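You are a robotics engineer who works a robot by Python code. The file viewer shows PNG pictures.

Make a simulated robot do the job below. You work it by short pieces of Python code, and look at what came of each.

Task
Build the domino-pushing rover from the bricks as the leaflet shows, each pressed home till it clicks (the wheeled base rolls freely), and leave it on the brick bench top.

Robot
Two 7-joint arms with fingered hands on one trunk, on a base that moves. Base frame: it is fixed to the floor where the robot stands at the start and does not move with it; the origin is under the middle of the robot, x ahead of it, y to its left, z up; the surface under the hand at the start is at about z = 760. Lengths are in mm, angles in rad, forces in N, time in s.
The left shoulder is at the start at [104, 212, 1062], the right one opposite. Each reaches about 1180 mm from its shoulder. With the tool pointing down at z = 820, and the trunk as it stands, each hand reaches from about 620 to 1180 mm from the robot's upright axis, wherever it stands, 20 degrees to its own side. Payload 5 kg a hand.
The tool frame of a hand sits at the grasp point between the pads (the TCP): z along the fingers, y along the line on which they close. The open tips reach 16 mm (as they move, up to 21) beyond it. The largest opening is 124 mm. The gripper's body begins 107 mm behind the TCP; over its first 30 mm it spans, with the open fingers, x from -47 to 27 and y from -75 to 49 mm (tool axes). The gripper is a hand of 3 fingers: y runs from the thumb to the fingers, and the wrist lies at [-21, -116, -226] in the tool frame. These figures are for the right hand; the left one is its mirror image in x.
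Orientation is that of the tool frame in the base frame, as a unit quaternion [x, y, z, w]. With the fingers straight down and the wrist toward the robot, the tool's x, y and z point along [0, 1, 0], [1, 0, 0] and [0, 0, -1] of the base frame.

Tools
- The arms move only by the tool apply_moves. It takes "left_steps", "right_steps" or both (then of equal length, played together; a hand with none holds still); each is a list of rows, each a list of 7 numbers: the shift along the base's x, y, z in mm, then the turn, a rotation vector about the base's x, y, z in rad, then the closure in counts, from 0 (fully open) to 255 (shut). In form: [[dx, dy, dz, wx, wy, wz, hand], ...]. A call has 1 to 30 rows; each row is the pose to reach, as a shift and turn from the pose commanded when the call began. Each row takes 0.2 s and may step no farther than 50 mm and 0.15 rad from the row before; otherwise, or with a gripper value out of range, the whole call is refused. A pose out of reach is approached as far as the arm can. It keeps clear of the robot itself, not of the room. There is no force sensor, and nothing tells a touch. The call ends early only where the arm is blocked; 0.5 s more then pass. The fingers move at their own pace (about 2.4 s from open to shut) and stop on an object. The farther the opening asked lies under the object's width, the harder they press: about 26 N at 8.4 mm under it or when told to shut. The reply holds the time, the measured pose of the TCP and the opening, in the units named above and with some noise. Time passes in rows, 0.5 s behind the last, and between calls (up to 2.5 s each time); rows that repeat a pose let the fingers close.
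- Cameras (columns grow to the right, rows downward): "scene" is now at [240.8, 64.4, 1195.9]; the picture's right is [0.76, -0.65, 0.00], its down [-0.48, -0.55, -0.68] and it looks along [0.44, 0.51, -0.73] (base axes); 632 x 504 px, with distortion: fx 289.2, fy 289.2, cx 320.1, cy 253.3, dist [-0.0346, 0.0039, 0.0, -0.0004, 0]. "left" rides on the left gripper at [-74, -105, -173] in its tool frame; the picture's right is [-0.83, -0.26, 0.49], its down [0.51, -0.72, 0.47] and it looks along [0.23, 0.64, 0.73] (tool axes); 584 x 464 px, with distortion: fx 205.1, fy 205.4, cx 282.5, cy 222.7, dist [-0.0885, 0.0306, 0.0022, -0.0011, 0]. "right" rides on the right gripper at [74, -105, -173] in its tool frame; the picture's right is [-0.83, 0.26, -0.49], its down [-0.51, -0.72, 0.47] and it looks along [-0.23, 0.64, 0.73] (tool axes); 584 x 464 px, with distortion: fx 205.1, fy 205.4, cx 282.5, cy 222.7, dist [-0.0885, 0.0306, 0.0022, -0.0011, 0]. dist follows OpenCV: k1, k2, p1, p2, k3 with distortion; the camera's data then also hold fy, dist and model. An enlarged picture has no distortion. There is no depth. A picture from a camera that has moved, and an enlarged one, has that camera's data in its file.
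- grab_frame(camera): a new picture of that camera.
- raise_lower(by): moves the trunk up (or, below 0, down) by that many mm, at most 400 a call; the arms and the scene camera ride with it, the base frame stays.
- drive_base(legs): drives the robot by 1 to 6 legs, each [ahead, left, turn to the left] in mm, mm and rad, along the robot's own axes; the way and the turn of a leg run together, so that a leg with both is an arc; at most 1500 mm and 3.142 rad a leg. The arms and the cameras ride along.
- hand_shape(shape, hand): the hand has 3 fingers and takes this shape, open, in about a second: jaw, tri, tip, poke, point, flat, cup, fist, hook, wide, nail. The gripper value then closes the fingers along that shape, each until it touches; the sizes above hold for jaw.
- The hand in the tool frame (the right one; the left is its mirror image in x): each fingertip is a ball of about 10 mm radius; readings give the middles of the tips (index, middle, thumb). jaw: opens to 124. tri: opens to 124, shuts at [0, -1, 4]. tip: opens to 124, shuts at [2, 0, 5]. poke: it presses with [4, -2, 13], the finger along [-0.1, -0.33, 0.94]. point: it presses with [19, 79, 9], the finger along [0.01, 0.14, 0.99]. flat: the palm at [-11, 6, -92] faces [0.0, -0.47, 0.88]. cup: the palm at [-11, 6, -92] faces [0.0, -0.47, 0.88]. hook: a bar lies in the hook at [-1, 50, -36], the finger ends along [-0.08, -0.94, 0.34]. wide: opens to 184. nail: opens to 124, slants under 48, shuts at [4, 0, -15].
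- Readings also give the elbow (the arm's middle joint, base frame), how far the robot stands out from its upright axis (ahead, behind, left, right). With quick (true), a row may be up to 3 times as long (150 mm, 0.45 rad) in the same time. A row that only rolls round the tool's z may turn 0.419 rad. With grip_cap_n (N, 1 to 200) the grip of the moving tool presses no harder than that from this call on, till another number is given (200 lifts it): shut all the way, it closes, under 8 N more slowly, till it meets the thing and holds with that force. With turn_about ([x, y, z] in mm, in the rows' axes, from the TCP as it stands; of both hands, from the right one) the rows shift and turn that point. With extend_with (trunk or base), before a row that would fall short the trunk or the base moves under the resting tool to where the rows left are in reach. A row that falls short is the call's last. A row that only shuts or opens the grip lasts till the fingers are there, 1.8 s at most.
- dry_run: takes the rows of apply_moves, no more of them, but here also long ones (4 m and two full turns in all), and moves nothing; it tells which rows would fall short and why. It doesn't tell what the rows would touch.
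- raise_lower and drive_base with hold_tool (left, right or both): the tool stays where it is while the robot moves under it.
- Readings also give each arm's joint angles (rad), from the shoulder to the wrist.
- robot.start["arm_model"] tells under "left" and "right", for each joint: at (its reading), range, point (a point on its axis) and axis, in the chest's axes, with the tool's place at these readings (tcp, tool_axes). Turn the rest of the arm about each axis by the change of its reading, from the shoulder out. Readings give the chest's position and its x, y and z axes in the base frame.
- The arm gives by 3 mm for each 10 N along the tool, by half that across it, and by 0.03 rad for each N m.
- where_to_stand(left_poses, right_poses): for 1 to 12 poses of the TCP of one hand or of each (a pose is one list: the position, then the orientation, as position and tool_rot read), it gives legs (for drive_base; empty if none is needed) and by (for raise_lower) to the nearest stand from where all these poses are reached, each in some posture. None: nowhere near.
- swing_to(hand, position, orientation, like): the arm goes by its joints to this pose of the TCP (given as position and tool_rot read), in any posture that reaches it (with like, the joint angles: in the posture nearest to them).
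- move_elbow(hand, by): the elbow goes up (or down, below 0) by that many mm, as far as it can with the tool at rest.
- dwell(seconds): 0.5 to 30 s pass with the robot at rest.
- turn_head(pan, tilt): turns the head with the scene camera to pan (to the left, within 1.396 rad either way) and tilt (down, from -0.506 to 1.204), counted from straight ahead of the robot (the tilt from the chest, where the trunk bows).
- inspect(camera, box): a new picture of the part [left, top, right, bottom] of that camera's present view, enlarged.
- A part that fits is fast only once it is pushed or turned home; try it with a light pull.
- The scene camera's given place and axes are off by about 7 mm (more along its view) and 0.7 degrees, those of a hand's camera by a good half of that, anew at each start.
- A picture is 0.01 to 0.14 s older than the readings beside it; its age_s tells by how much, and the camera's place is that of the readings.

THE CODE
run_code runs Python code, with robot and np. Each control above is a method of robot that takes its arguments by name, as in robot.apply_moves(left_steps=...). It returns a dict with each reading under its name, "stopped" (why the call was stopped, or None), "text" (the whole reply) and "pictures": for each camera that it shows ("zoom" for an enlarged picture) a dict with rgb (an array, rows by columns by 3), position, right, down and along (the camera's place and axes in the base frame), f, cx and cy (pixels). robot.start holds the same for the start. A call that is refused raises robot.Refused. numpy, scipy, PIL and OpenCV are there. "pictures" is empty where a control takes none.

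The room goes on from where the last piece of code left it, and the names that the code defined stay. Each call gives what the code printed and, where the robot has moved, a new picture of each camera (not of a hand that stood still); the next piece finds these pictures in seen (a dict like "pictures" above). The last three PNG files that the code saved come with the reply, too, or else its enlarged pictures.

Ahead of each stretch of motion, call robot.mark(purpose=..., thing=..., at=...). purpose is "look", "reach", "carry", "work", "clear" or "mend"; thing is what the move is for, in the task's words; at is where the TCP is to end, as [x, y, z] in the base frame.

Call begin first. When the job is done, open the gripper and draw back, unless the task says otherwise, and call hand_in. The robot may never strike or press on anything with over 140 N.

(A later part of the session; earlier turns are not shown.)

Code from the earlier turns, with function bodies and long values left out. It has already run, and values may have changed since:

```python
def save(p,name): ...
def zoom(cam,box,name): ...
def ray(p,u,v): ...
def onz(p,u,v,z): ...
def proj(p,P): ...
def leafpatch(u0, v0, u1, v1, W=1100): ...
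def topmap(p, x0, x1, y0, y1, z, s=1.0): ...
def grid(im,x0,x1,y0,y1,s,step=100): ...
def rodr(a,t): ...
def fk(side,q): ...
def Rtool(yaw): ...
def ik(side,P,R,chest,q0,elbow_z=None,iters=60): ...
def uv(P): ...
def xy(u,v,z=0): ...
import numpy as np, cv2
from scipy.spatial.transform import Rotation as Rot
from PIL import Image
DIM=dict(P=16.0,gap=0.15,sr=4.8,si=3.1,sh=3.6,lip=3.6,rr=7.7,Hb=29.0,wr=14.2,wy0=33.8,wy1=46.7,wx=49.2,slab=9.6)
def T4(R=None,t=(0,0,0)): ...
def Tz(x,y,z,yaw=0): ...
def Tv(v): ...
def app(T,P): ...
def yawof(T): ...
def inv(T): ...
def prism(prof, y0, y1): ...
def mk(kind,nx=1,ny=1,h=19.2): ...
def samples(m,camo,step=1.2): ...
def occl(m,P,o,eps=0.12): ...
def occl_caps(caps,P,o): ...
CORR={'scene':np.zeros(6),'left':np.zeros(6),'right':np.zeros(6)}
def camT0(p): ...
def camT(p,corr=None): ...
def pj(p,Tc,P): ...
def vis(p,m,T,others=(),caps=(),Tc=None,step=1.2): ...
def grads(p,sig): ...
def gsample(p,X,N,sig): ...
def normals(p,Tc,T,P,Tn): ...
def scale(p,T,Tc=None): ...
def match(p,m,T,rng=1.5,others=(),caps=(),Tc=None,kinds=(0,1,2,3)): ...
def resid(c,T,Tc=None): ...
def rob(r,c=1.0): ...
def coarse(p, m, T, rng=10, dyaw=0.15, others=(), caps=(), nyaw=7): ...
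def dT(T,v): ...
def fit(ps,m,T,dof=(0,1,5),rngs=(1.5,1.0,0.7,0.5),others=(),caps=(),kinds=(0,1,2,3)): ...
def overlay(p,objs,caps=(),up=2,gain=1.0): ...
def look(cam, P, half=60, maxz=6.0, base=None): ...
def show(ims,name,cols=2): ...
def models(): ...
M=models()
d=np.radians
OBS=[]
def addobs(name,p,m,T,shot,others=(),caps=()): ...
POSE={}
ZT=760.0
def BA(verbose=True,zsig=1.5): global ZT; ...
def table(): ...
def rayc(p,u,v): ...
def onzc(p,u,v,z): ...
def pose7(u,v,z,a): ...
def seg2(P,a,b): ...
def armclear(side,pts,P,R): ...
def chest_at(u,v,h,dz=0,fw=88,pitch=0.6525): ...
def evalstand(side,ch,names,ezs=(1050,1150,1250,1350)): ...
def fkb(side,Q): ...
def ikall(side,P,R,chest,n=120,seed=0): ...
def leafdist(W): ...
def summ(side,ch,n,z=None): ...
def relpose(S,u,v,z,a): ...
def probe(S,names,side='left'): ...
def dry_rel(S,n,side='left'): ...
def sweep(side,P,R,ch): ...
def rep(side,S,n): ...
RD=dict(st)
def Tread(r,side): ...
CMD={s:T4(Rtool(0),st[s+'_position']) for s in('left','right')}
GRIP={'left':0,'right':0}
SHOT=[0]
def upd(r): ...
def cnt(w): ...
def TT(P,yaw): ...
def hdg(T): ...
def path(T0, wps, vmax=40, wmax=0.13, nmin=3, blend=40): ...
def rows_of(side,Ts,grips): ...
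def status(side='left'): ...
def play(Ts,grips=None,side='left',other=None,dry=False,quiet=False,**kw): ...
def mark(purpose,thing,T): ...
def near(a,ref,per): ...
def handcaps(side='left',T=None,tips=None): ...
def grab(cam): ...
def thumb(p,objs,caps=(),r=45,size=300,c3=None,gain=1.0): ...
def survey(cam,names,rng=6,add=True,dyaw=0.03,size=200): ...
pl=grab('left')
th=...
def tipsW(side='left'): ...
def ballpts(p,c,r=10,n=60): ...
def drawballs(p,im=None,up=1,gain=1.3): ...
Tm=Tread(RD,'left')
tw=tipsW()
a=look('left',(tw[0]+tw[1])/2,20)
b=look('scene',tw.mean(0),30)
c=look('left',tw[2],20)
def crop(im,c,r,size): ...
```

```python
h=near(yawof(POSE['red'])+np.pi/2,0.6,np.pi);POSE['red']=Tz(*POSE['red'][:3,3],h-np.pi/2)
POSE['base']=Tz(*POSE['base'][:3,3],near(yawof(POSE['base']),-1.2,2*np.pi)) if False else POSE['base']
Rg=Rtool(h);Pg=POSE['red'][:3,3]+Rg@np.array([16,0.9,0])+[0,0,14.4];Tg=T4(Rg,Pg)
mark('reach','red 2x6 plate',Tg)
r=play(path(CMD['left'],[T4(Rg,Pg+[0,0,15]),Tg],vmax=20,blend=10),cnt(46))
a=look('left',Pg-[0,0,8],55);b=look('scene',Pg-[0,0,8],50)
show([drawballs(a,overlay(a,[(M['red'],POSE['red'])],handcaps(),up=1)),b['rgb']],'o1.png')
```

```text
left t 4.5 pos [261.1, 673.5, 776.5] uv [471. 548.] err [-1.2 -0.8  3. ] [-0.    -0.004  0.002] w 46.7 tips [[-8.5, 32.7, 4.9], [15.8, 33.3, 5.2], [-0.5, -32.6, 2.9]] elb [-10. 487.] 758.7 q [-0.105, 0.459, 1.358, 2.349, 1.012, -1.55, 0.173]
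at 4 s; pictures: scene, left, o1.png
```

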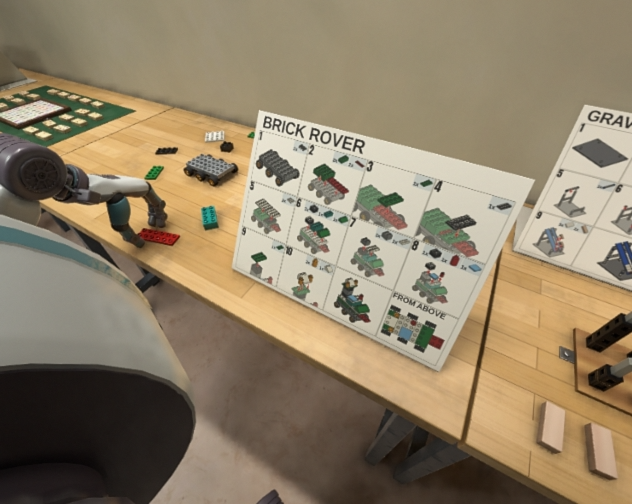

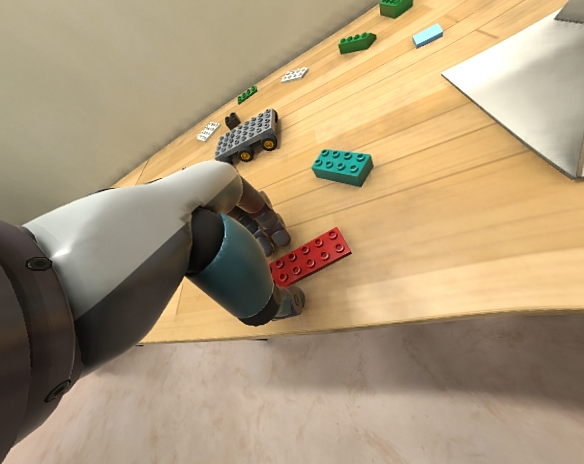

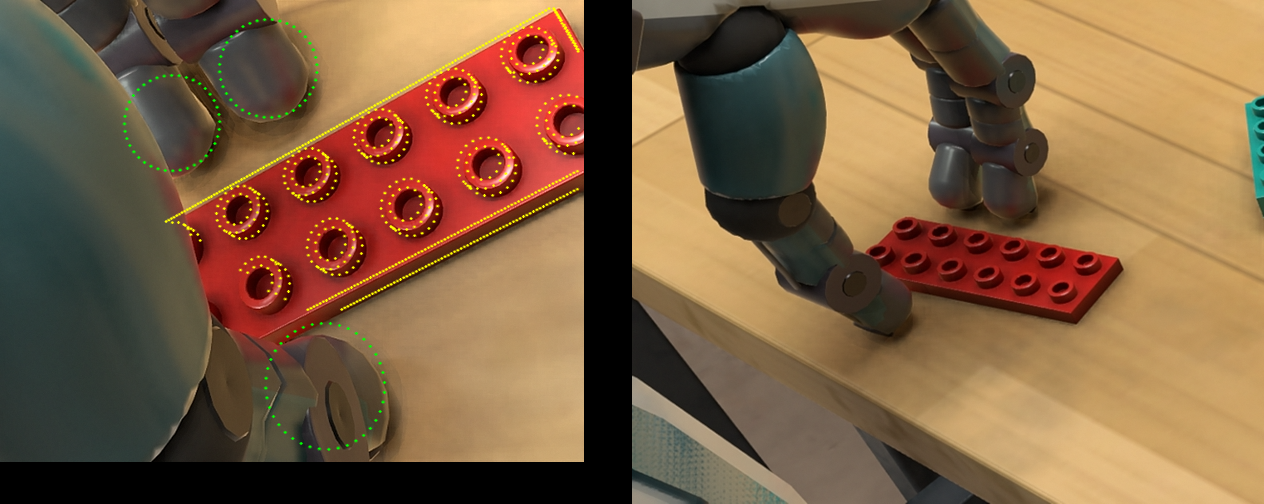

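```python
def clean(): 
    pass
th=survey('left',['red','teal','base','tile','gs','gbA','kA','wp'],size=160)
BA()
tw=tipsW();print(tw)
b=look('scene',tw.mean(0),30)
show([crop(b['rgb']*1,pj(b,camT(b),tw[2])[0],75,500),crop(b['rgb']*1,pj(b,camT(b),(tw[0]+tw[1])/2)[0],75,500)],'o1.png')
im=np.array(Image.open('o1.png'));Image.fromarray(np.clip(im*1.6,0,255).astype(np.uint8)).save('o1.png')
```

```text
left red [-0.1 -1.2] -0.0 [(0.1, 0.94)]
left teal [-0.3 -1.3] 0.0 [(0.09, 0.97)]
left base [-0.6 -1.6] 0.0 [(0.22, 0.98)]
left tile [-1.3 -1.2] 0.0 [(0.11, 0.99)]
left gs [-2.4 -1.6] 0.0 [(0.2, 0.95)]
left gbA [-3.1 -1.5] -0.1 [(0.18, 0.99)]
left kA [-0.9 -2. ] -0.4 [(0.18, 0.97)]
left wp [-2.6 -2.2] -0.0 [(0.2, 0.95)]
scene [ 17.12 -60.73 -76.09] [-0.0274 -0.0052  0.0017] sd [1.7 1.4 1.8 0.4 0.9 0.9]
left [-62.6  -15.63  12.04] [-0.0385 -0.0086  0.0184] sd [1.3 1.5 1.5 0.6 0.6 0.9]
right [-21.19 -16.27  22.36] [ 0.039  -0.0263  0.0284] sd [1.6 1.4 1.5 0.8 0.8 0.9]
ZT 750.36 1.3 Hb 39.7 0.37
bad [('gbA', ('left', 0), 1.84), ('gbB', ('left', 0), 0.68), ('kB', ('left', 0), 0.83), ('oA', ('left', 0), 1.95), ('oB', ('left', 0), 0.33), ('grey', ('left', 0), 1.75), ('ws', ('left', 0), 0.68), ('w4B', ('left', 0), 1.36), ('rr', ('left', 0), 0.4), ('tile', ('left', 0), 1.07), ('gs', ('left', 0), 1.44), ('teal', ('left', 0), 1.47), ('gp1', ('left', 0), 2.11), ('kp', ('left', 0), 1.36), ('w4A', ('left', 0), 2.18), ('gbA', ('right', 0), 0.96), ('gbB', ('right', 0), 0.49), ('kB', ('right', 0), 0.4), ('oA', ('right', 0), 0.49), ('oB', ('right', 0), 0.39), ('grey', ('right', 0), 0.62), ('ws', ('right', 0), 0.44), ('w4B', ('right', 0), 0.56), ('rr', ('right', 0), 0.38), ('red', ('scene', 0), 20.1), ('teal', ('scene', 0), 2.27), ('gp1', ('scene', 0), 2.17), ('kp', ('scene', 0), 0.98), ('w4A',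 ('scene', 0), 1.71), ('kA', ('scene', 0), 1.95), ('base', ('scene', 0), 2.17), ('red', ('left', 1), 18.22), ('teal', ('left', 1), 3.49), ('base', ('left', 1), 2.08), ('tile', ('left', 1), 0.85), ('gs', ('left', 1), 0.9), ('gbA', ('left', 1), 1.04), ('grey', ('left', 1), 1.46), ('kA', ('left', 1), 2.56), ('w4A', ('left', 1), 2.42), ('oA', ('left', 1), 1.16), ('wp', ('left', 1), 0.98), ('red', ('left', 2), 17.42), ('teal', ('left', 2), 3.08), ('base', ('left', 2), 1.04), ('tile', ('left', 2), 1.28), ('gs', ('left', 2), 1.2), ('gbA', ('left', 2), 1.56), ('kA', ('left', 2), 1.7), ('wp', ('left', 2), 0.76)]
shots {('left', 0): [-0.2, -1.6, -0.0, -0.3, -0.1, 1.3], ('left', 1): [-2.5, 0.4, -7.8, -1.7, 0.0, 0.8], ('left', 2): [2.1, 1.0, 7.9, 1.7, 0.0, -2.0], ('right', 0): [-0.2, -0.2, 0.1, 0.2, -0.2, 0.2], ('scene', 0): [0.0, -0.2, -0.1, -0.1, -0.0, 0.0]}
[[292.8722976  685.05089334 771.74101185]
 [279.582196   705.40237189 771.37973646]
 [234.55069253 654.59361022 773.4829322 ]]
at 4 s; pictures: o1.png
```

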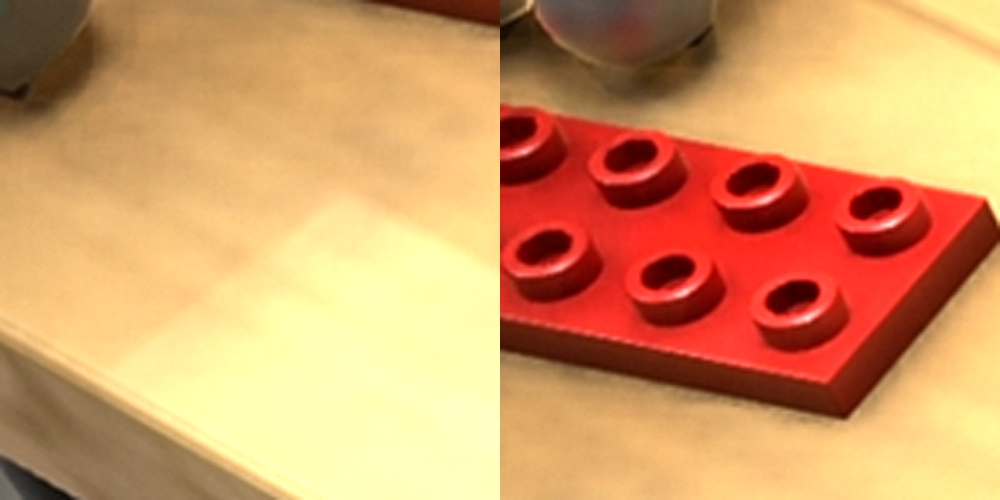

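```python
def turn_model(n,k):
    # relabel the part's frame by k quarter turns, observations included
    A=Tz(0,0,0,k*np.pi/2);POSE[n]=POSE[n]@A
    for o in OBS:
        if o['name']==n:o['c']['P']=app(inv(A),o['c']['P'])
for o in OBS:
    if o['name']=='red' and o['shot'][1]<2:o['c']['P']=o['c']['P']*[-1,-1,1]
CORR.update(scene=np.array([-1.88,-4.83,-15.83,0.0083,0.0081,0.0019]),left=np.array([-4.37,0.31,3.25,-0.0041,-0.0021,-0.0034]),right=np.array([0.3,1.18,-5.2,0.0037,0.0074,-0.0025]))
ZT=759.1;DIM['Hb']=32.4;POSE['red']=Tz(270.6,660.5,ZT,d(-55.6))
BA();BA();turn_model('base',-2);table()
M=models()
b=look('scene',tw.mean(0),30)
g=lambda im:np.clip(im*1.6,0,255).astype(np.uint8)
show([g(crop(b['rgb'],pj(b,camT(b),tw[2])[0],75,500)),g(crop(b['rgb'],pj(b,camT(b),(tw[0]+tw[1])/2)[0],75,500))],'o1.png')
```

```text
scene [ -0.94  -4.85 -15.53] [0.0084 0.0079 0.0009] sd [1.4 1.2 1.5 0.4 0.9 0.9]
left [-3.81  0.05  3.56] [-0.0036 -0.0027 -0.0047] sd [1.1 1.4 1.4 0.6 0.6 0.9]
right [ 0.83  0.63 -4.86] [ 0.004   0.0077 -0.0036] sd [1.4 1.4 1.4 0.8 0.8 1. ]
ZT 759.05 1.3 Hb 32.51 0.26
bad [('oB', ('left', 0), 0.3), ('kp', ('scene', 0), 0.31), ('w4A', ('scene', 0), 0.32)]
shots {('left', 0): [-0.2, -0.2, -0.2, 0.0, -0.1, -0.1], ('left', 1): [0.5, 0.1, -0.1, -0.3, 0.2, 0.3], ('left', 2): [-0.4, 0.1, 0.3, 0.3, -0.1, -0.2], ('right', 0): [0.0, 0.0, -0.0, 0.0, 0.0, -0.0], ('scene', 0): [-0.0, -0.0, -0.0, 0.0, 0.0, 0.0]}
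scene [ -0.93  -4.85 -15.54] [0.0083 0.0079 0.0009] sd [1.4 1.2 1.5 0.4 0.9 0.9]
left [-3.8   0.05  3.56] [-0.0036 -0.0027 -0.0048] sd [1.1 1.4 1.4 0.6 0.6 0.9]
right [ 0.83  0.63 -4.86] [ 0.004   0.0077 -0.0036] sd [1.4 1.4 1.4 0.8 0.8 1. ]
ZT 759.05 1.3 Hb 32.52 0.26
bad [('oB', ('left', 0), 0.3), ('kp', ('scene', 0), 0.31), ('w4A', ('scene', 0), 0.32)]
shots {('left', 0): [-0.2, -0.2, -0.2, 0.0, -0.1, -0.1], ('left', 1): [0.5, 0.1, -0.1, -0.3, 0.2, 0.3], ('left', 2): [-0.4, 0.1, 0.3, 0.3, -0.1, -0.2], ('right', 0): [0.0, 0.0, -0.0, 0.0, 0.0, -0.0], ('scene', 0): [-0.0, -0.0, -0.0, 0.0, 0.0, 0.0]}
gbA [803.5 581.5] uv [951. 280.] yaw -63.2 bench yaw -82.7
gbB [884.7 402.5] uv [968.  84.] yaw -62.7 bench yaw -82.1
kB [878.3 487. ] uv [990. 166.] yaw 57.3 bench yaw 37.8
oA [777.9 491.8] uv [897. 204.] yaw 0.0 bench yaw -19.5
oB [951.2 273.8] uv [988. -59.] yaw 0.0 bench yaw -19.5
grey [724.3 466. ] uv [838. 198.] yaw 25.6 bench yaw 6.1
ws [792.3 397.1] uv [879. 110.] yaw -81.2 bench yaw -100.7
w4B [694.4 371.1] uv [778. 118.] yaw 35.0 bench yaw 15.5
rr [717.4 278.6] uv [769.  23.] yaw 0.0 bench yaw -19.5
tile [641.7 536.1] uv [784. 291.] yaw 8.9 bench yaw -10.6
gs [722.  646.5] uv [896. 369.] yaw -27.3 bench yaw -46.8
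teal [390.1 634.7] uv [579. 468.] yaw -21.5 bench yaw -41.0
gp1 [363.  943.2] uv [657. 768.] yaw -41.7 bench yaw -61.2
kp [ 441.4 1051.4] uv [767. 844.] yaw 52.3 bench yaw 32.8
w4A [ 608.4 1040.9] uv [921. 778.] yaw 61.7 bench yaw 42.2
red [271.1 659.6] uv [476. 531.] yaw -55.5 bench yaw -75.0
kA [596.8 930.9] uv [873. 679.] yaw 35.9 bench yaw 16.4
base [490.6 827.1] uv [738. 616.] yaw -72.5 bench yaw -92.0
wp [709.  789.3] uv [932. 508.] yaw -19.1 bench yaw -38.6
gp2 [715.8 941.7] uv [989. 649.] yaw -50.0 bench yaw -69.5
at 4 s; pictures: o1.png
```

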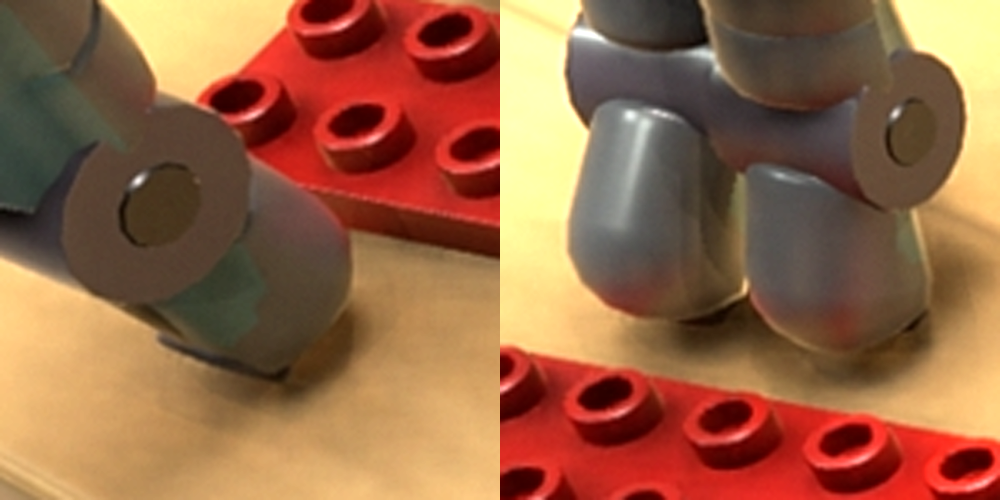

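```python
def Rx(a): return T4(rodr([1,0,0],a))
def up(T,dz): return T4(None,(0,0,dz))@T
Tg=up(CMD['left'],1.8)@Rx(0.03)
mark('reach','red 2x6 plate',Tg)
r=play([Tg,Tg],[GRIP['left'],255],grip_cap_n=8)
a=look('left',Pg-[0,0,8],55);b=look('scene',Pg-[0,0,8],40)
show([g(a['rgb']*0.75),g(b['rgb']*0.8)],'o1.png')
```

```text
left t 6.6 pos [261.1, 673.4, 776.9] uv [471. 548.] err [-1.2 -0.9  1.6] [ 0.    -0.    -0.001] w 22.6 tips [[-8.6, 19.6, 3.5], [15.5, 18.6, 4.3], [-0.3, -23.7, 2.2]] elb [ -9. 494.] 765.0 q [-0.113, 0.483, 1.354, 2.34, 1.018, -1.578, 0.188]
at 7 s; pictures: scene, left, o1.png
```

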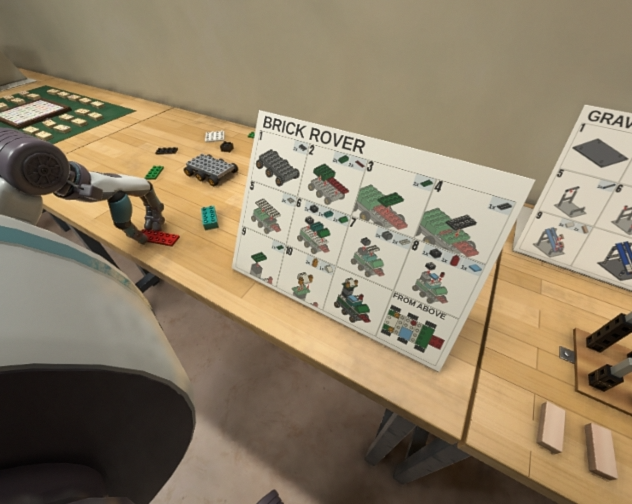

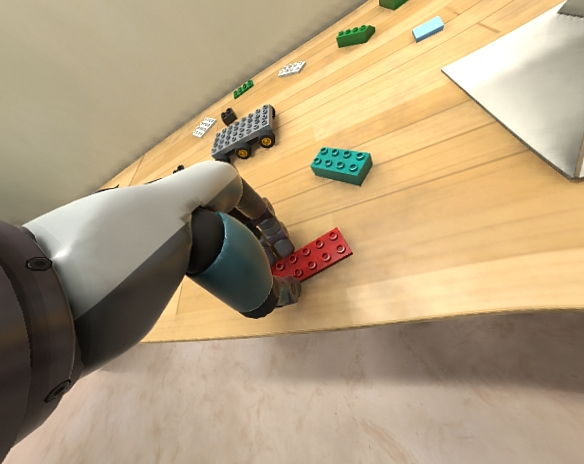

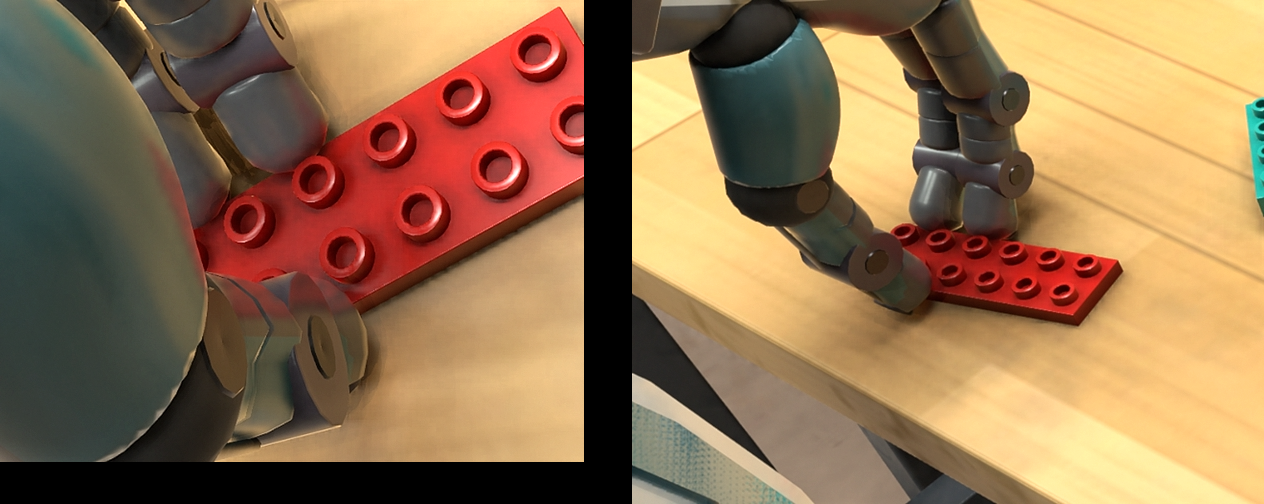

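```python
def inhand(m,T,rng=0,dof=(0,1,2,3,4,5),cams=('left',),others=(),half=None):
    caps=handcaps();half=half or max(m['nx'],m['ny'])*8+10
    ps=[look(c,T[:3,3]+[0,0,m['h']],half) for c in cams]
    if rng:T,s=coarse(ps[0],m,T,rng,0.05,others=others,caps=caps,nyaw=5)
    T,cs,e=fit(ps,m,T,dof=dof,others=others,caps=caps);return T,ps,e
def fmt(T): return '%s rv %s'%(np.round(T[:3,3],2),np.round(Rot.from_matrix(T[:3,:3]).as_rotvec(),4))
FLIP=T4(np.diag([-1.,1,-1]))
T,ps,e=inhand(M['red'],POSE['red'],3);print(fmt(T),e);H0=inv(Tread(RD,'left'))@T;print('in hand',fmt(H0@FLIP))
mark('carry','red 2x6 plate',up(CMD['left'],16))
r=play([up(CMD['left'],z) for z in (3,8,16)])
T,ps,e=inhand(M['red'],Tread(RD,'left')@H0,3);H=inv(Tread(RD,'left'))@T;print('in hand',fmt(H@FLIP),e)
b=look('scene',T[:3,3],45)
show([overlay(ps[0],[(M['red'],T)],handcaps(),up=1),g(b['rgb']*0.8)],'o1.png')
```

```text
[269.32 657.92 760.16] rv [-0.0145  0.0125 -0.9385] [(0.06, 0.99)]
in hand [-17.42  -1.47  16.79] rv [-0.0115  0.0034 -0.0318]
left t 7.7 pos [263.7, 675.0, 791.0] uv [474. 548.] err [ 1.4  0.7 -0.3] [-0.002  0.003  0.   ] w 19.0 tips [[-8.0, 17.5, 3.8], [14.9, 15.4, 5.3], [0.1, -18.8, 2.9]] elb [  2. 506.] 768.2 q [-0.117, 0.51, 1.379, 2.344, 1.04, -1.604, 0.206]  
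in hand [-16.15  -6.5   18.97] rv [ 0.1011  0.0419 -0.0361] [(0.15, 0.37)]
at 8 s; pictures: scene, left, o1.png
```

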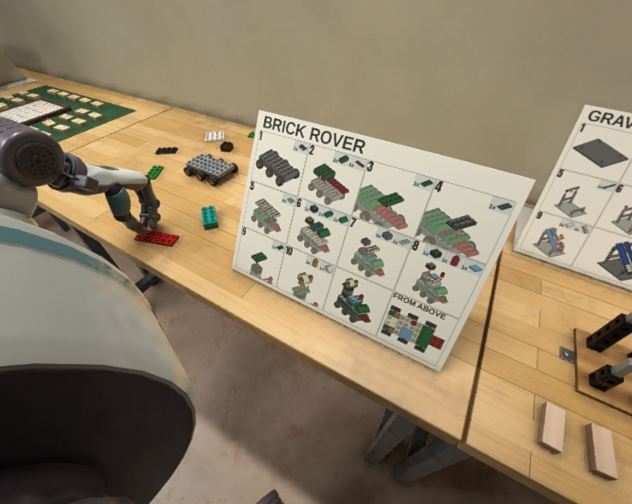

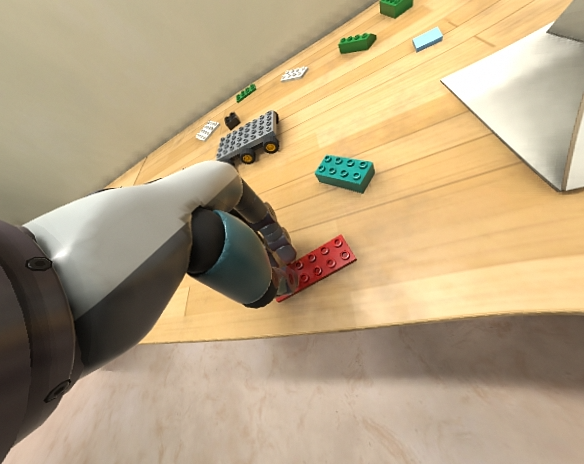

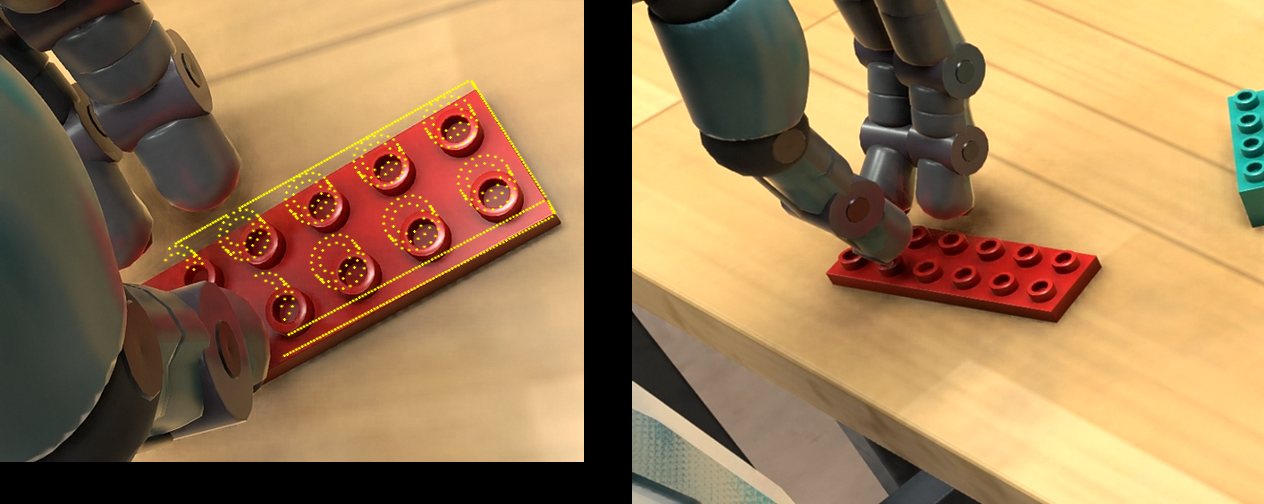

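```python
Tn=T4(Rg,CMD['left'][:3,3])
mark('mend','red 2x6 plate',Tn)
r=robot.hand_shape(shape='nail',hand='left');upd(r);GRIP['left']=0;status()
r=play([Tn,Tn],[0,cnt(42)])
tw=tipsW();a=look('left',(tw[0]+tw[2])/2,50);b=look('scene',(tw[0]+tw[2])/2,40)
show([drawballs(a),drawballs(b)],'o1.png')
```

```text
left t 9.0 pos [263.7, 674.8, 790.9] uv [474. 548.] err [ 1.4  0.5 -0.4] [-0.002  0.003  0.   ] w 113.7 tips [[-1.0, 60.9, 5.6], [12.9, -5.8, -53.2], [0.5, -68.0, 3.5]] elb [  2. 506.] 768.2 q [-0.117, 0.51, 1.379, 2.344, 1.04, -1.604, 0.206]  
left t 11.6 pos [264.1, 674.8, 790.9] uv [474. 548.] err [ 1.8  0.5 -0.4] [0.003 0.001 0.   ] w 41.9 tips [[-2.7, 30.4, -14.8], [13.5, -3.8, -55.7], [-3.1, -31.1, -15.2]] elb [ -6. 497.] 765.4 q [-0.11, 0.487, 1.381, 2.356, 1.028, -1.578, 0.194]
at 12 s; pictures: scene, left, o1.png
```

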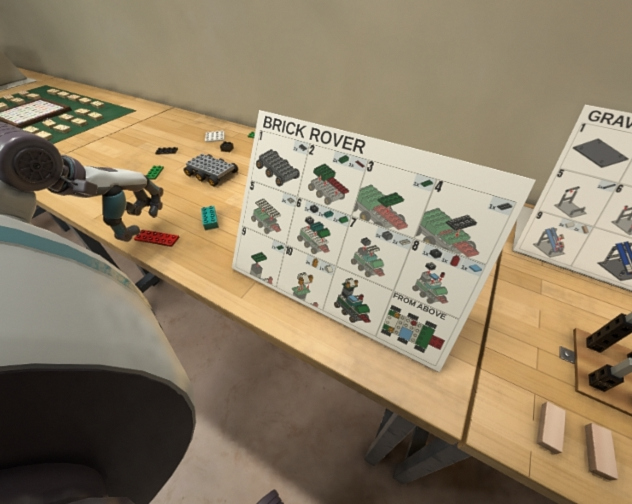

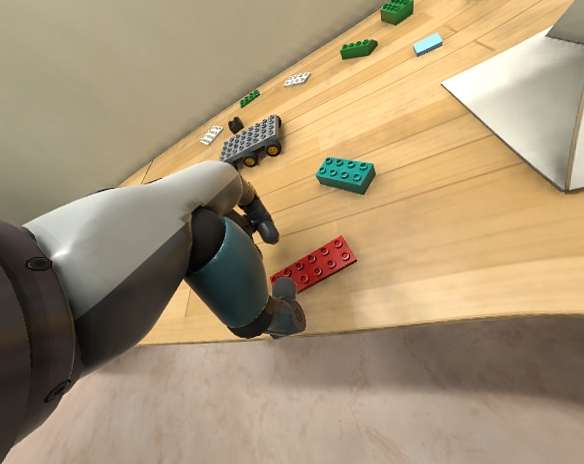

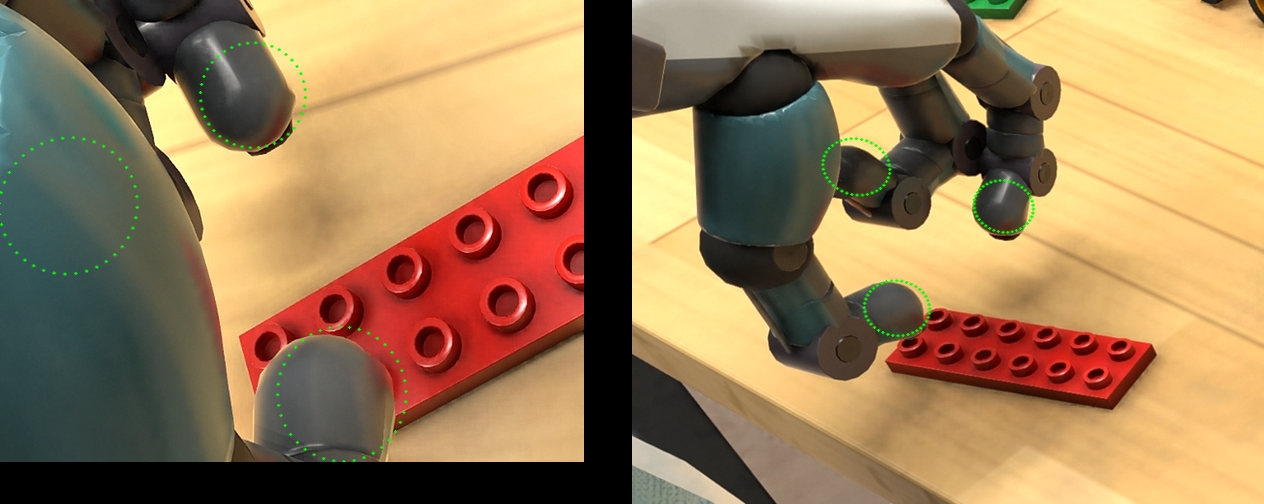

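```python
b=look('scene',(tw[0]+tw[2])/2,30);a=look('left',tw[0],20)
show([g(crop(drawballs(b,up=3,gain=1),pj(b,camT(b),tw[2]-Rg[:,1]*8)[0]*3,300,460)),g(crop(drawballs(b,up=3,gain=1),pj(b,camT(b),tw[0]+[0,0,6])[0]*3,240,460)),g(crop(drawballs(a,gain=1),pj(a,camT(a),tw[0])[0],130,460))],'o1.png',3)
Tc=inv(Tread(RD,'left'))@camT(b);print(np.round(Tc[:3,3]),np.round(-Tc[:3,3]/np.linalg.norm(Tc[:3,3]),2))
T,ps,e=inhand(M['red'],POSE['red'],5,dof=(0,1,5));print(fmt(T),e);Tred=T
```

```text
[-490. -372. -423.] [0.66 0.5  0.57]
[268.91 658.57 759.05] rv [ 0.      0.     -0.9338] [(0.06, 0.94)]
at 12 s; pictures: o1.png
```

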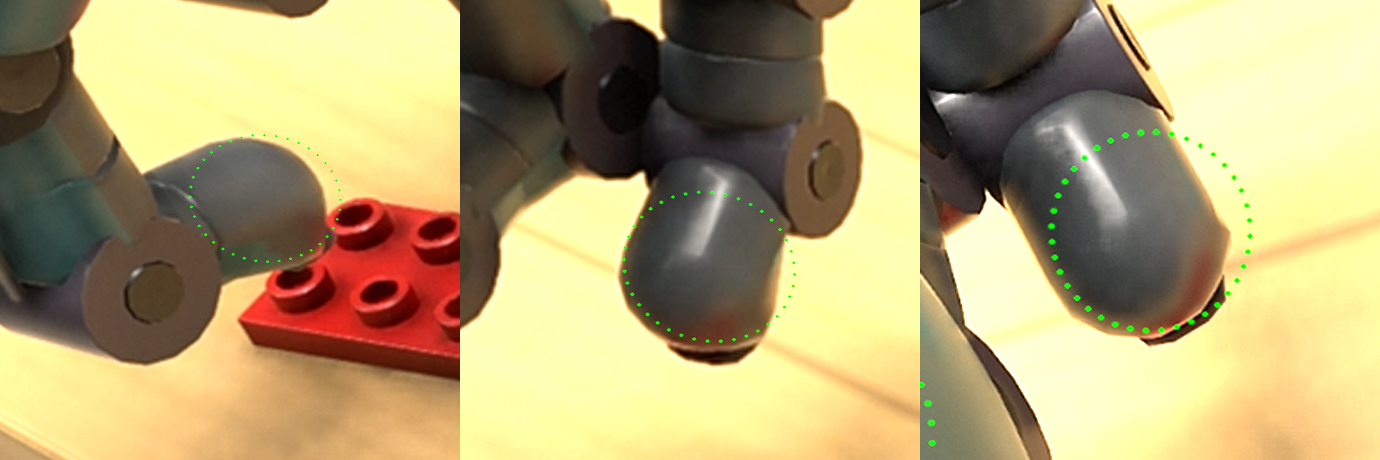

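```python
Tm=Tread(RD,'left')
def avglook(cam,P,half,n=6):
    ps=[look(cam,P,half) for i in range(n)];p=ps[0];p['rgb']=np.mean([q['rgb'] for q in ps],0).astype(np.uint8);return p
sA=avglook('scene',(tw[0]+tw[2])/2,30);lA=avglook('left',tw[2]-Rg[:,1]*14,20);lB=avglook('left',tw[0],20)
def gridcrop(p,c,r,size,gain=1.7,step=10):
    c=np.round(c).astype(int);k=size/(2*r);im=np.clip(crop(p['rgb'],c,r,size)*gain,0,255).astype(np.uint8)
    for x in range((c[0]-r)//step*step+step,c[0]+r,step):
        X=int((x-(c[0]-r)+.5)*k);cv2.line(im,(X,0),(X,8),(0,0,255),1)
        if x%(2*step)==0:cv2.putText(im,str(x),(X-12,20),0,0.4,(0,0,255),1)
    for y in range((c[1]-r)//step*step+step,c[1]+r,step):
        Y=int((y-(c[1]-r)+.5)*k);cv2.line(im,(0,Y),(8,Y),(0,0,255),1)
        if y%(2*step)==0:cv2.putText(im,str(y),(10,Y+4),0,0.4,(0,0,255),1)
    print('crop origin',c-r,'k',k);return im
show([gridcrop(sA,pj(sA,camT(sA),tw[2]-Rg[:,1]*8)[0],80,560),gridcrop(lA,pj(lA,camT(lA),tw[2]-Rg[:,1]*14)[0],200,560,step=20)],'o1.png')
```

```text
crop origin [170 242] k 3.5
crop origin [89 27] k 1.4
at 12 s; pictures: o1.png
```

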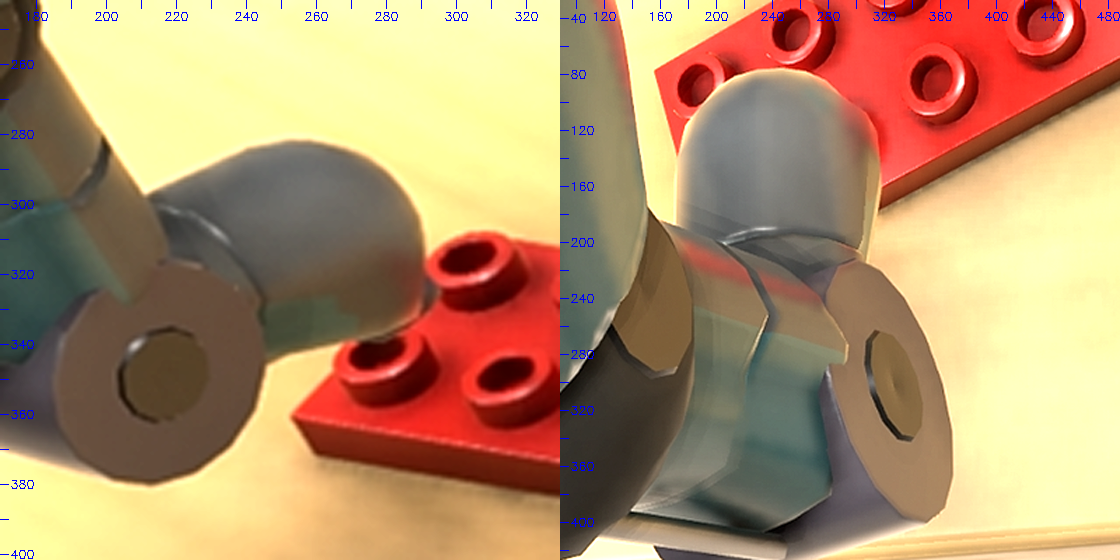

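```python
def rayT(p,u,v,T):
    o,dd=rayc(p,u,v);Ti=inv(T);return app(Ti,o),Ti[:3,:3]@dd
def tri(rs):
    A=sum(np.eye(3)-np.outer(dd,dd) for o,dd in rs);b=sum((np.eye(3)-np.outer(dd,dd))@o for o,dd in rs);X=np.linalg.solve(A,b)
    return X,[round(float(np.linalg.norm(np.cross(X-o,dd))),2) for o,dd in rs]
def atx(r,x,k=0): o,dd=r;return np.round(o+dd*(x-o[k])/dd[k],1)
S=lambda X,Y:rayT(sA,170+X/3.5-.5,242+Y/3.5-.5,Tm);Lr=lambda X,Y:rayT(lA,89+(X-560)/1.4-.5,27+Y/1.4-.5,Tm)
print('knuckle cap',tri([S(165,376),Lr(896,383)]))
print('tip ball',tri([S(320,242),Lr(778,168)]))
for x in(-18,-17,-16):print('disc bottom',atx(S(160,483),x),'top',atx(S(160,260),x),'left',atx(S(55,400),x))
for x in(-9,-6,-3):print('nail',atx(S(436,293),x),atx(S(420,322),x))
```

```text
knuckle cap (array([ -7.53718323, -57.92206495, -20.30464585]), [0.2, 0.2])
tip ball (array([  2.01157597, -29.47915367, -11.19827231]), [0.02, 0.02])
disc bottom [-18.  -71.5 -20.7] top [-18.  -58.8 -39. ] left [-18.  -75.6 -35.6]
disc bottom [-17.  -70.9 -19.8] top [-17.  -58.1 -38.2] left [-17.  -75.  -34.8]
disc bottom [-16.  -70.3 -19. ] top [-16.  -57.5 -37.4] left [-16.  -74.3 -34. ]
nail [ -9.  -28.9  -6.1] [ -9.  -32.3  -4.9]
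nail [ -6.  -26.8  -3.5] [ -6.  -30.1  -2.3]
nail [ -3.  -24.7  -0.9] [ -3.  -28.    0.3]
at 12 s; pictures: none, as the robot has not moved
```

```python
h=yawof(Tred)+np.pi/2;Rg=Rtool(h)
Pg=Tred[:3,3]+Rg@np.array([3+6,0.5,0]);Pg[2]=758.0;Tg=T4(Rg,Pg)@Rx(-0.02)
mark('mend','red 2x6 plate',Tg)
Ts=path(CMD['left'],[up(Tg,12),Tg],vmax=10,blend=6)
r=play(Ts,cnt(33))
tw=tipsW();print(tw);a=look('left',(tw[0]+tw[2])/2-[0,0,8],45);b=look('scene',(tw[0]+tw[2])/2,30)
show([g(a['rgb']*0.75),g(crop(b['rgb'],pj(b,camT(b),(tw[0]+tw[2])/2)[0],140,504))],'o1.png')
```

```text
left t 13.1 pos [266.1, 666.4, 756.6] uv [473. 540.] err [ 2.1  0.3 -1.4] [-0.003  0.003  0.   ] w 33.4 tips [[-4.3, 25.5, -15.7], [13.6, -4.3, -56.6], [-2.9, -27.2, -16.6]] elb [-22. 475.] 746.5 q [-0.099, 0.417, 1.311, 2.374, 0.942, -1.517, 0.199]  
[[288.93995404 677.97428376 772.71218343]
 [253.79181751 674.26897943 813.11192623]
 [245.74344559 647.73988044 772.76232133]]
at 13 s; pictures: scene, left, o1.png
```

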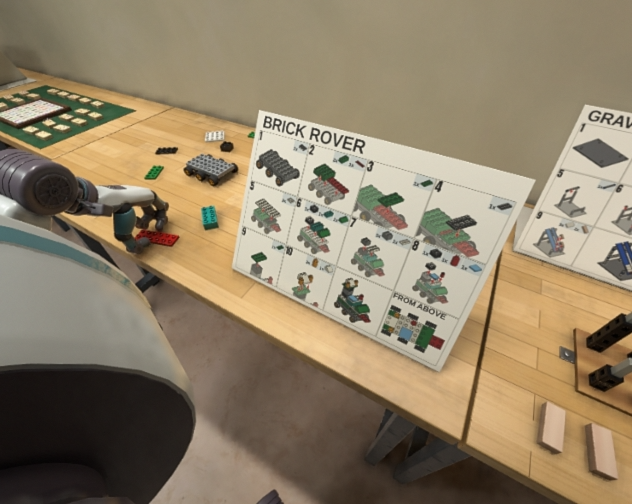

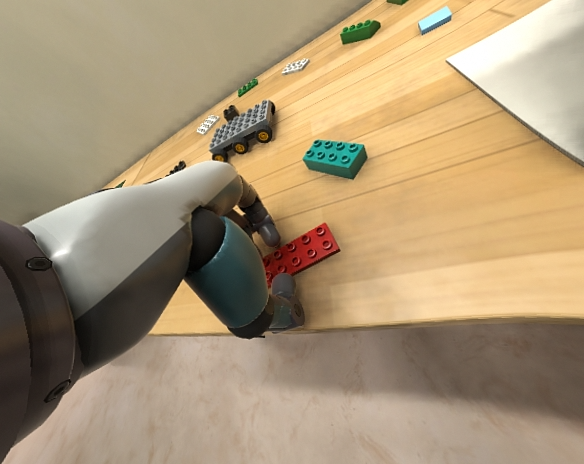

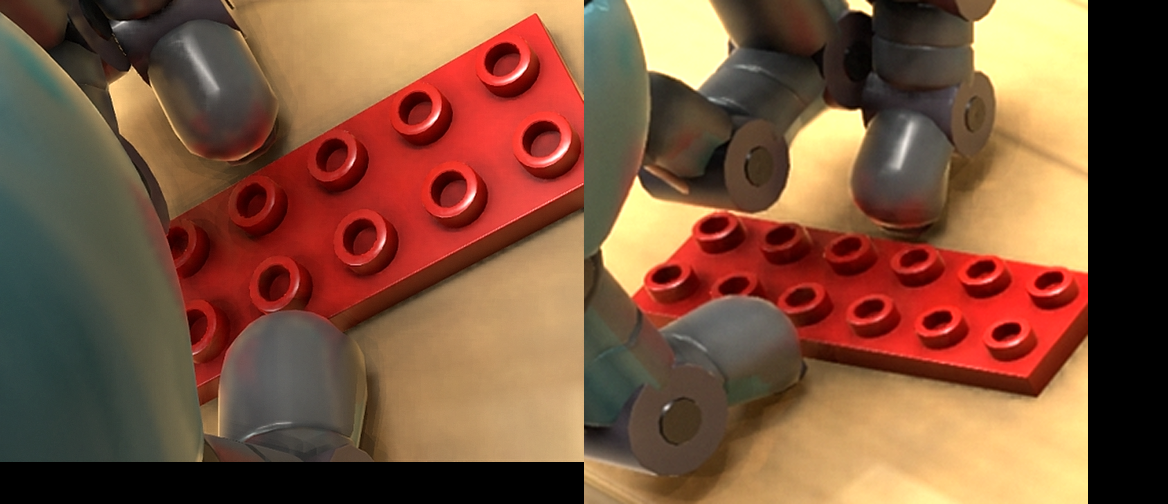

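```python
Tg=up(CMD['left'],1.6)@Rx(-0.03)
r=play([Tg,Tg],[GRIP['left'],255],grip_cap_n=6)
tw=tipsW();print(tw)
T,ps,e=inhand(M['red'],Tred,4);print(fmt(T),e);H0=inv(Tread(RD,'left'))@T;print('in hand',fmt(H0@FLIP))
a=look('left',(tw[0]+tw[2])/2-[0,0,8],45);b=look('scene',(tw[0]+tw[2])/2,30)
show([g(a['rgb']*0.75),g(crop(b['rgb'],pj(b,camT(b),(tw[0]+tw[2])/2)[0],140,504))],'o1.png')
```

```text
left t 14.6 pos [265.2, 666.5, 759.8] uv [472. 540.] err [1.2 0.4 0.2] [0.001 0.002 0.002] w 24.9 tips [[-4.7, 21.5, -13.6], [13.1, -4.8, -62.7], [-2.9, -24.1, -17.2]] elb [-26. 465.] 744.3 q [-0.094, 0.398, 1.318, 2.386, 0.935, -1.491, 0.187]  
[[284.72955162 675.12232477 774.41342291]
 [251.17863058 672.25415382 822.21979585]
 [246.95987832 649.29482751 775.81062149]]
[269.74 657.26 759.98] rv [-0.0155  0.009  -0.9447] [(0.1, 0.98)]
in hand [-10.13  -1.85  -0.29] rv [ 0.0655 -0.0012  0.013 ]
at 15 s; pictures: scene, left, o1.png
```

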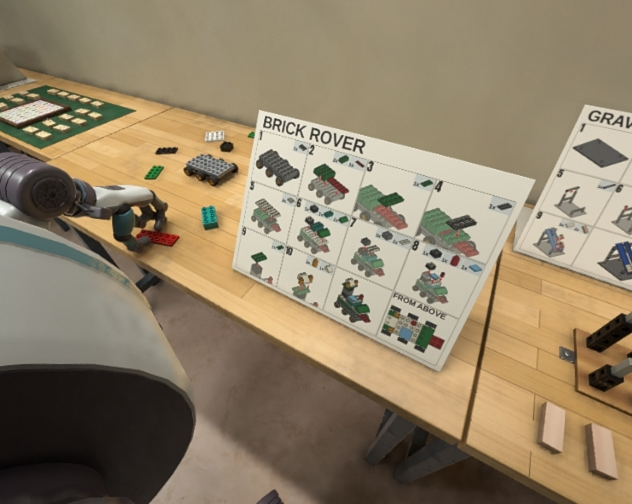

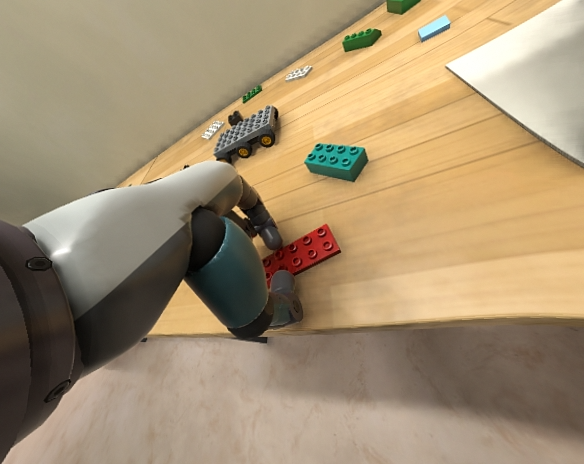

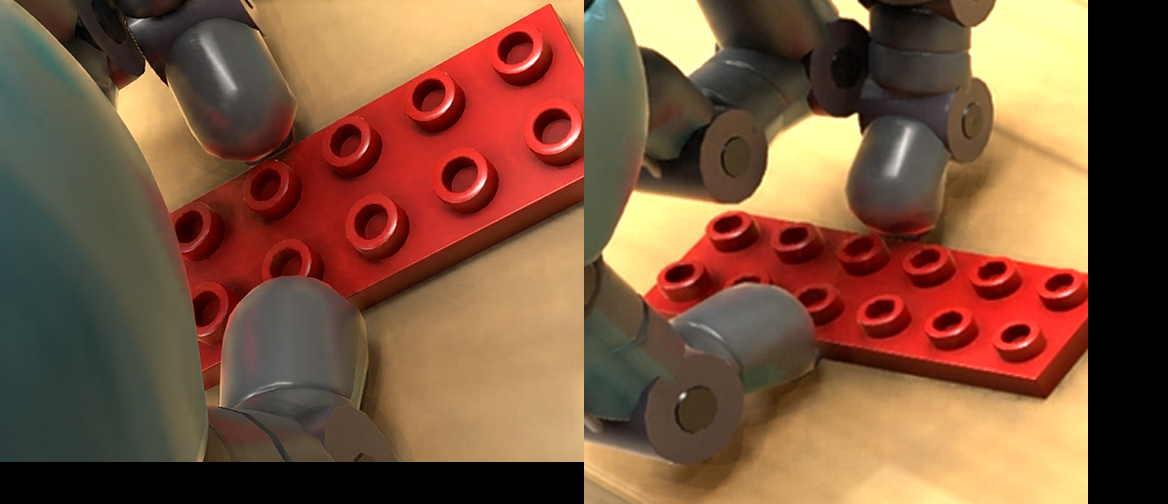

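```python
mark('carry','red 2x6 plate',up(CMD['left'],24))
r=play([up(CMD['left'],z) for z in (2,8,16,24)])
T,ps,e=inhand(M['red'],Tread(RD,'left')@H0,4);H=inv(Tread(RD,'left'))@T;print('in hand',fmt(H@FLIP),e)
b=look('scene',T[:3,3],45)
show([overlay(ps[0],[(M['red'],T)],handcaps(),up=1),g(b['rgb']*0.8)],'o1.png')
```

```text
left t 15.9 pos [263.7, 667.3, 784.4] uv [471. 541.] err [-0.3  1.2  0.8] [0.001 0.002 0.002] w 24.8 tips [[-4.7, 21.5, -13.6], [13.2, -3.0, -71.3], [-2.9, -23.9, -16.6]] elb [-19. 480.] 753.8 q [-0.101, 0.435, 1.365, 2.396, 0.976, -1.532, 0.211]  
in hand [-9.45 -3.12  0.96] rv [0.0567 0.0433 0.017 ] [(0.08, 0.98)]
at 16 s; pictures: scene, left, o1.png
```

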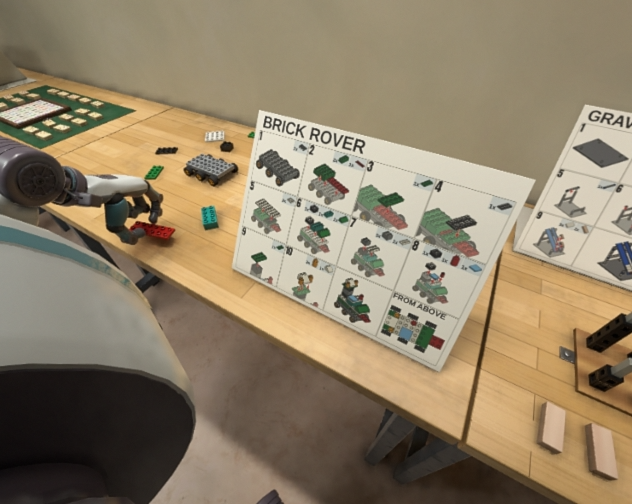

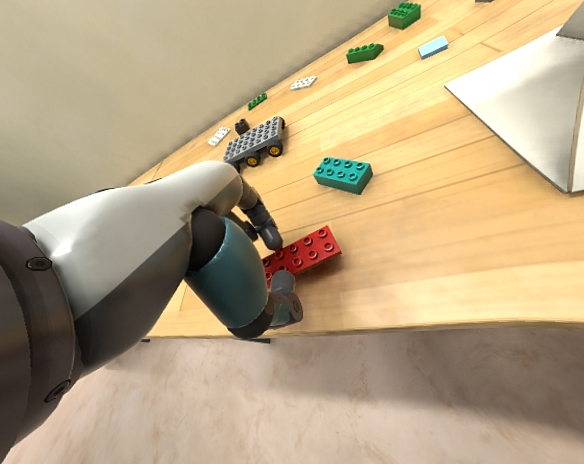

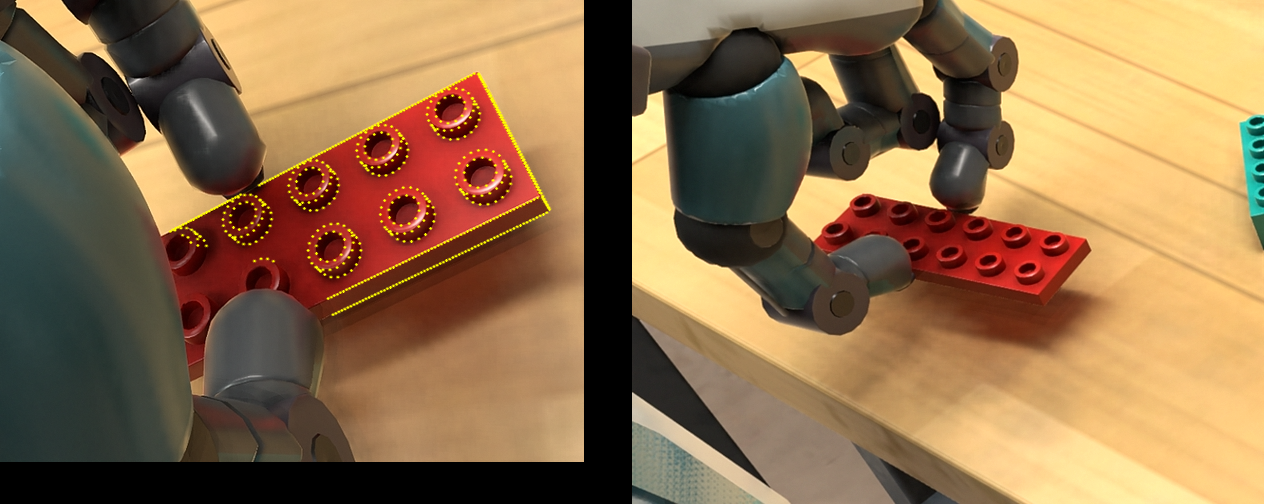

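```python
# place of each part on the rover (x to the front, y to its left, z of the part's underside over the base's top)
PL=dict(red=(48,0,0),gbA=(-16,0,0),gbB=(-48,0,0),gp1=(32,0,6.4),kp=(32,0,12.8),w4A=(-32,0,19.2),w4B=(32,0,19.2),kA=(-48,0,25.6),teal=(0,0,25.6),gs=(48,0,25.6),
 grey=(-48,0,44.8),wp=(0,0,44.8),kB=(-48,0,64.0),tile=(0,-16,51.2),rr=(8,24,51.2),gp2=(-48,0,83.2),ws=(-48,0,89.6),oA=(-40,24,89.6),oB=(-40,-24,89.6))
BUILT=[]
def rover(built=None):
    built=BUILT if built is None else built
    parts=[(M['base'],np.zeros(3))]+[(M[n],np.array(PL[n],float)) for n in built]
    m=dict(kind='rover',nx=8,ny=4,h=0,polys=[],edges=[],cyls=[],circ=[])
    def covered(c,own):
        for q,t in parts[1:]:
            if q is not own and abs(t[2]-c[2])<0.1 and abs(c[0]-t[0])<q['nx']*8 and abs(c[1]-t[1])<q['ny']*8:return True
        return False
    for q,t in parts:
        m['polys']+=[(N,dd+N@t) for N,dd in q['polys']];m['edges']+=[(a+t,b+t) for a,b in q['edges']]
        m['cyls']+=[(c+t,ax,r,hh,s) for c,ax,r,hh,s in q['cyls'] if not(abs(r-DIM['sr'])<.01 and covered(c+t,q))]
        m['circ']+=[(c+t,ax,r) for c,ax,r in q['circ'] if not(r<DIM['sr']+.01 and covered(np.r_[c[:2],q['h']]+t,q))]
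    return m
ROV=POSE['base'].copy()
def seat(n,T=None): return (ROV if T is None else T)@T4(None,PL[n])
def level(T): return Tz(*T[:3,3],yawof(T))
hov=up(seat('red'),16)@inv(H)
print(fmt(hov),np.degrees(hdg(hov)))
C=CMD['left'];mid1=up(C,45);mid2=up(hov,35)
Ts=path(C,[mid1,mid2,hov],vmax=30,blend=30)
mark('carry','red 2x6 plate',hov)
r=play(Ts)
```

```text
[504.92 791.27 808.29] rv [1.7962 2.4934 0.0309] 18.53637573553035
left t 18.9 pos [505.0, 789.9, 805.8] uv [740. 576.] err [ 0.1 -1.4 -2.5] [0.004 0.003 0.003] w 24.8 tips [[-4.7, 21.5, -13.6], [13.2, -3.0, -71.3], [-2.9, -23.9, -16.6]] elb [204. 596.] 850.9 q [0.089, 0.991, 1.021, 1.799, 1.155, -1.304, 0.044]
at 19 s; pictures: scene, left
```

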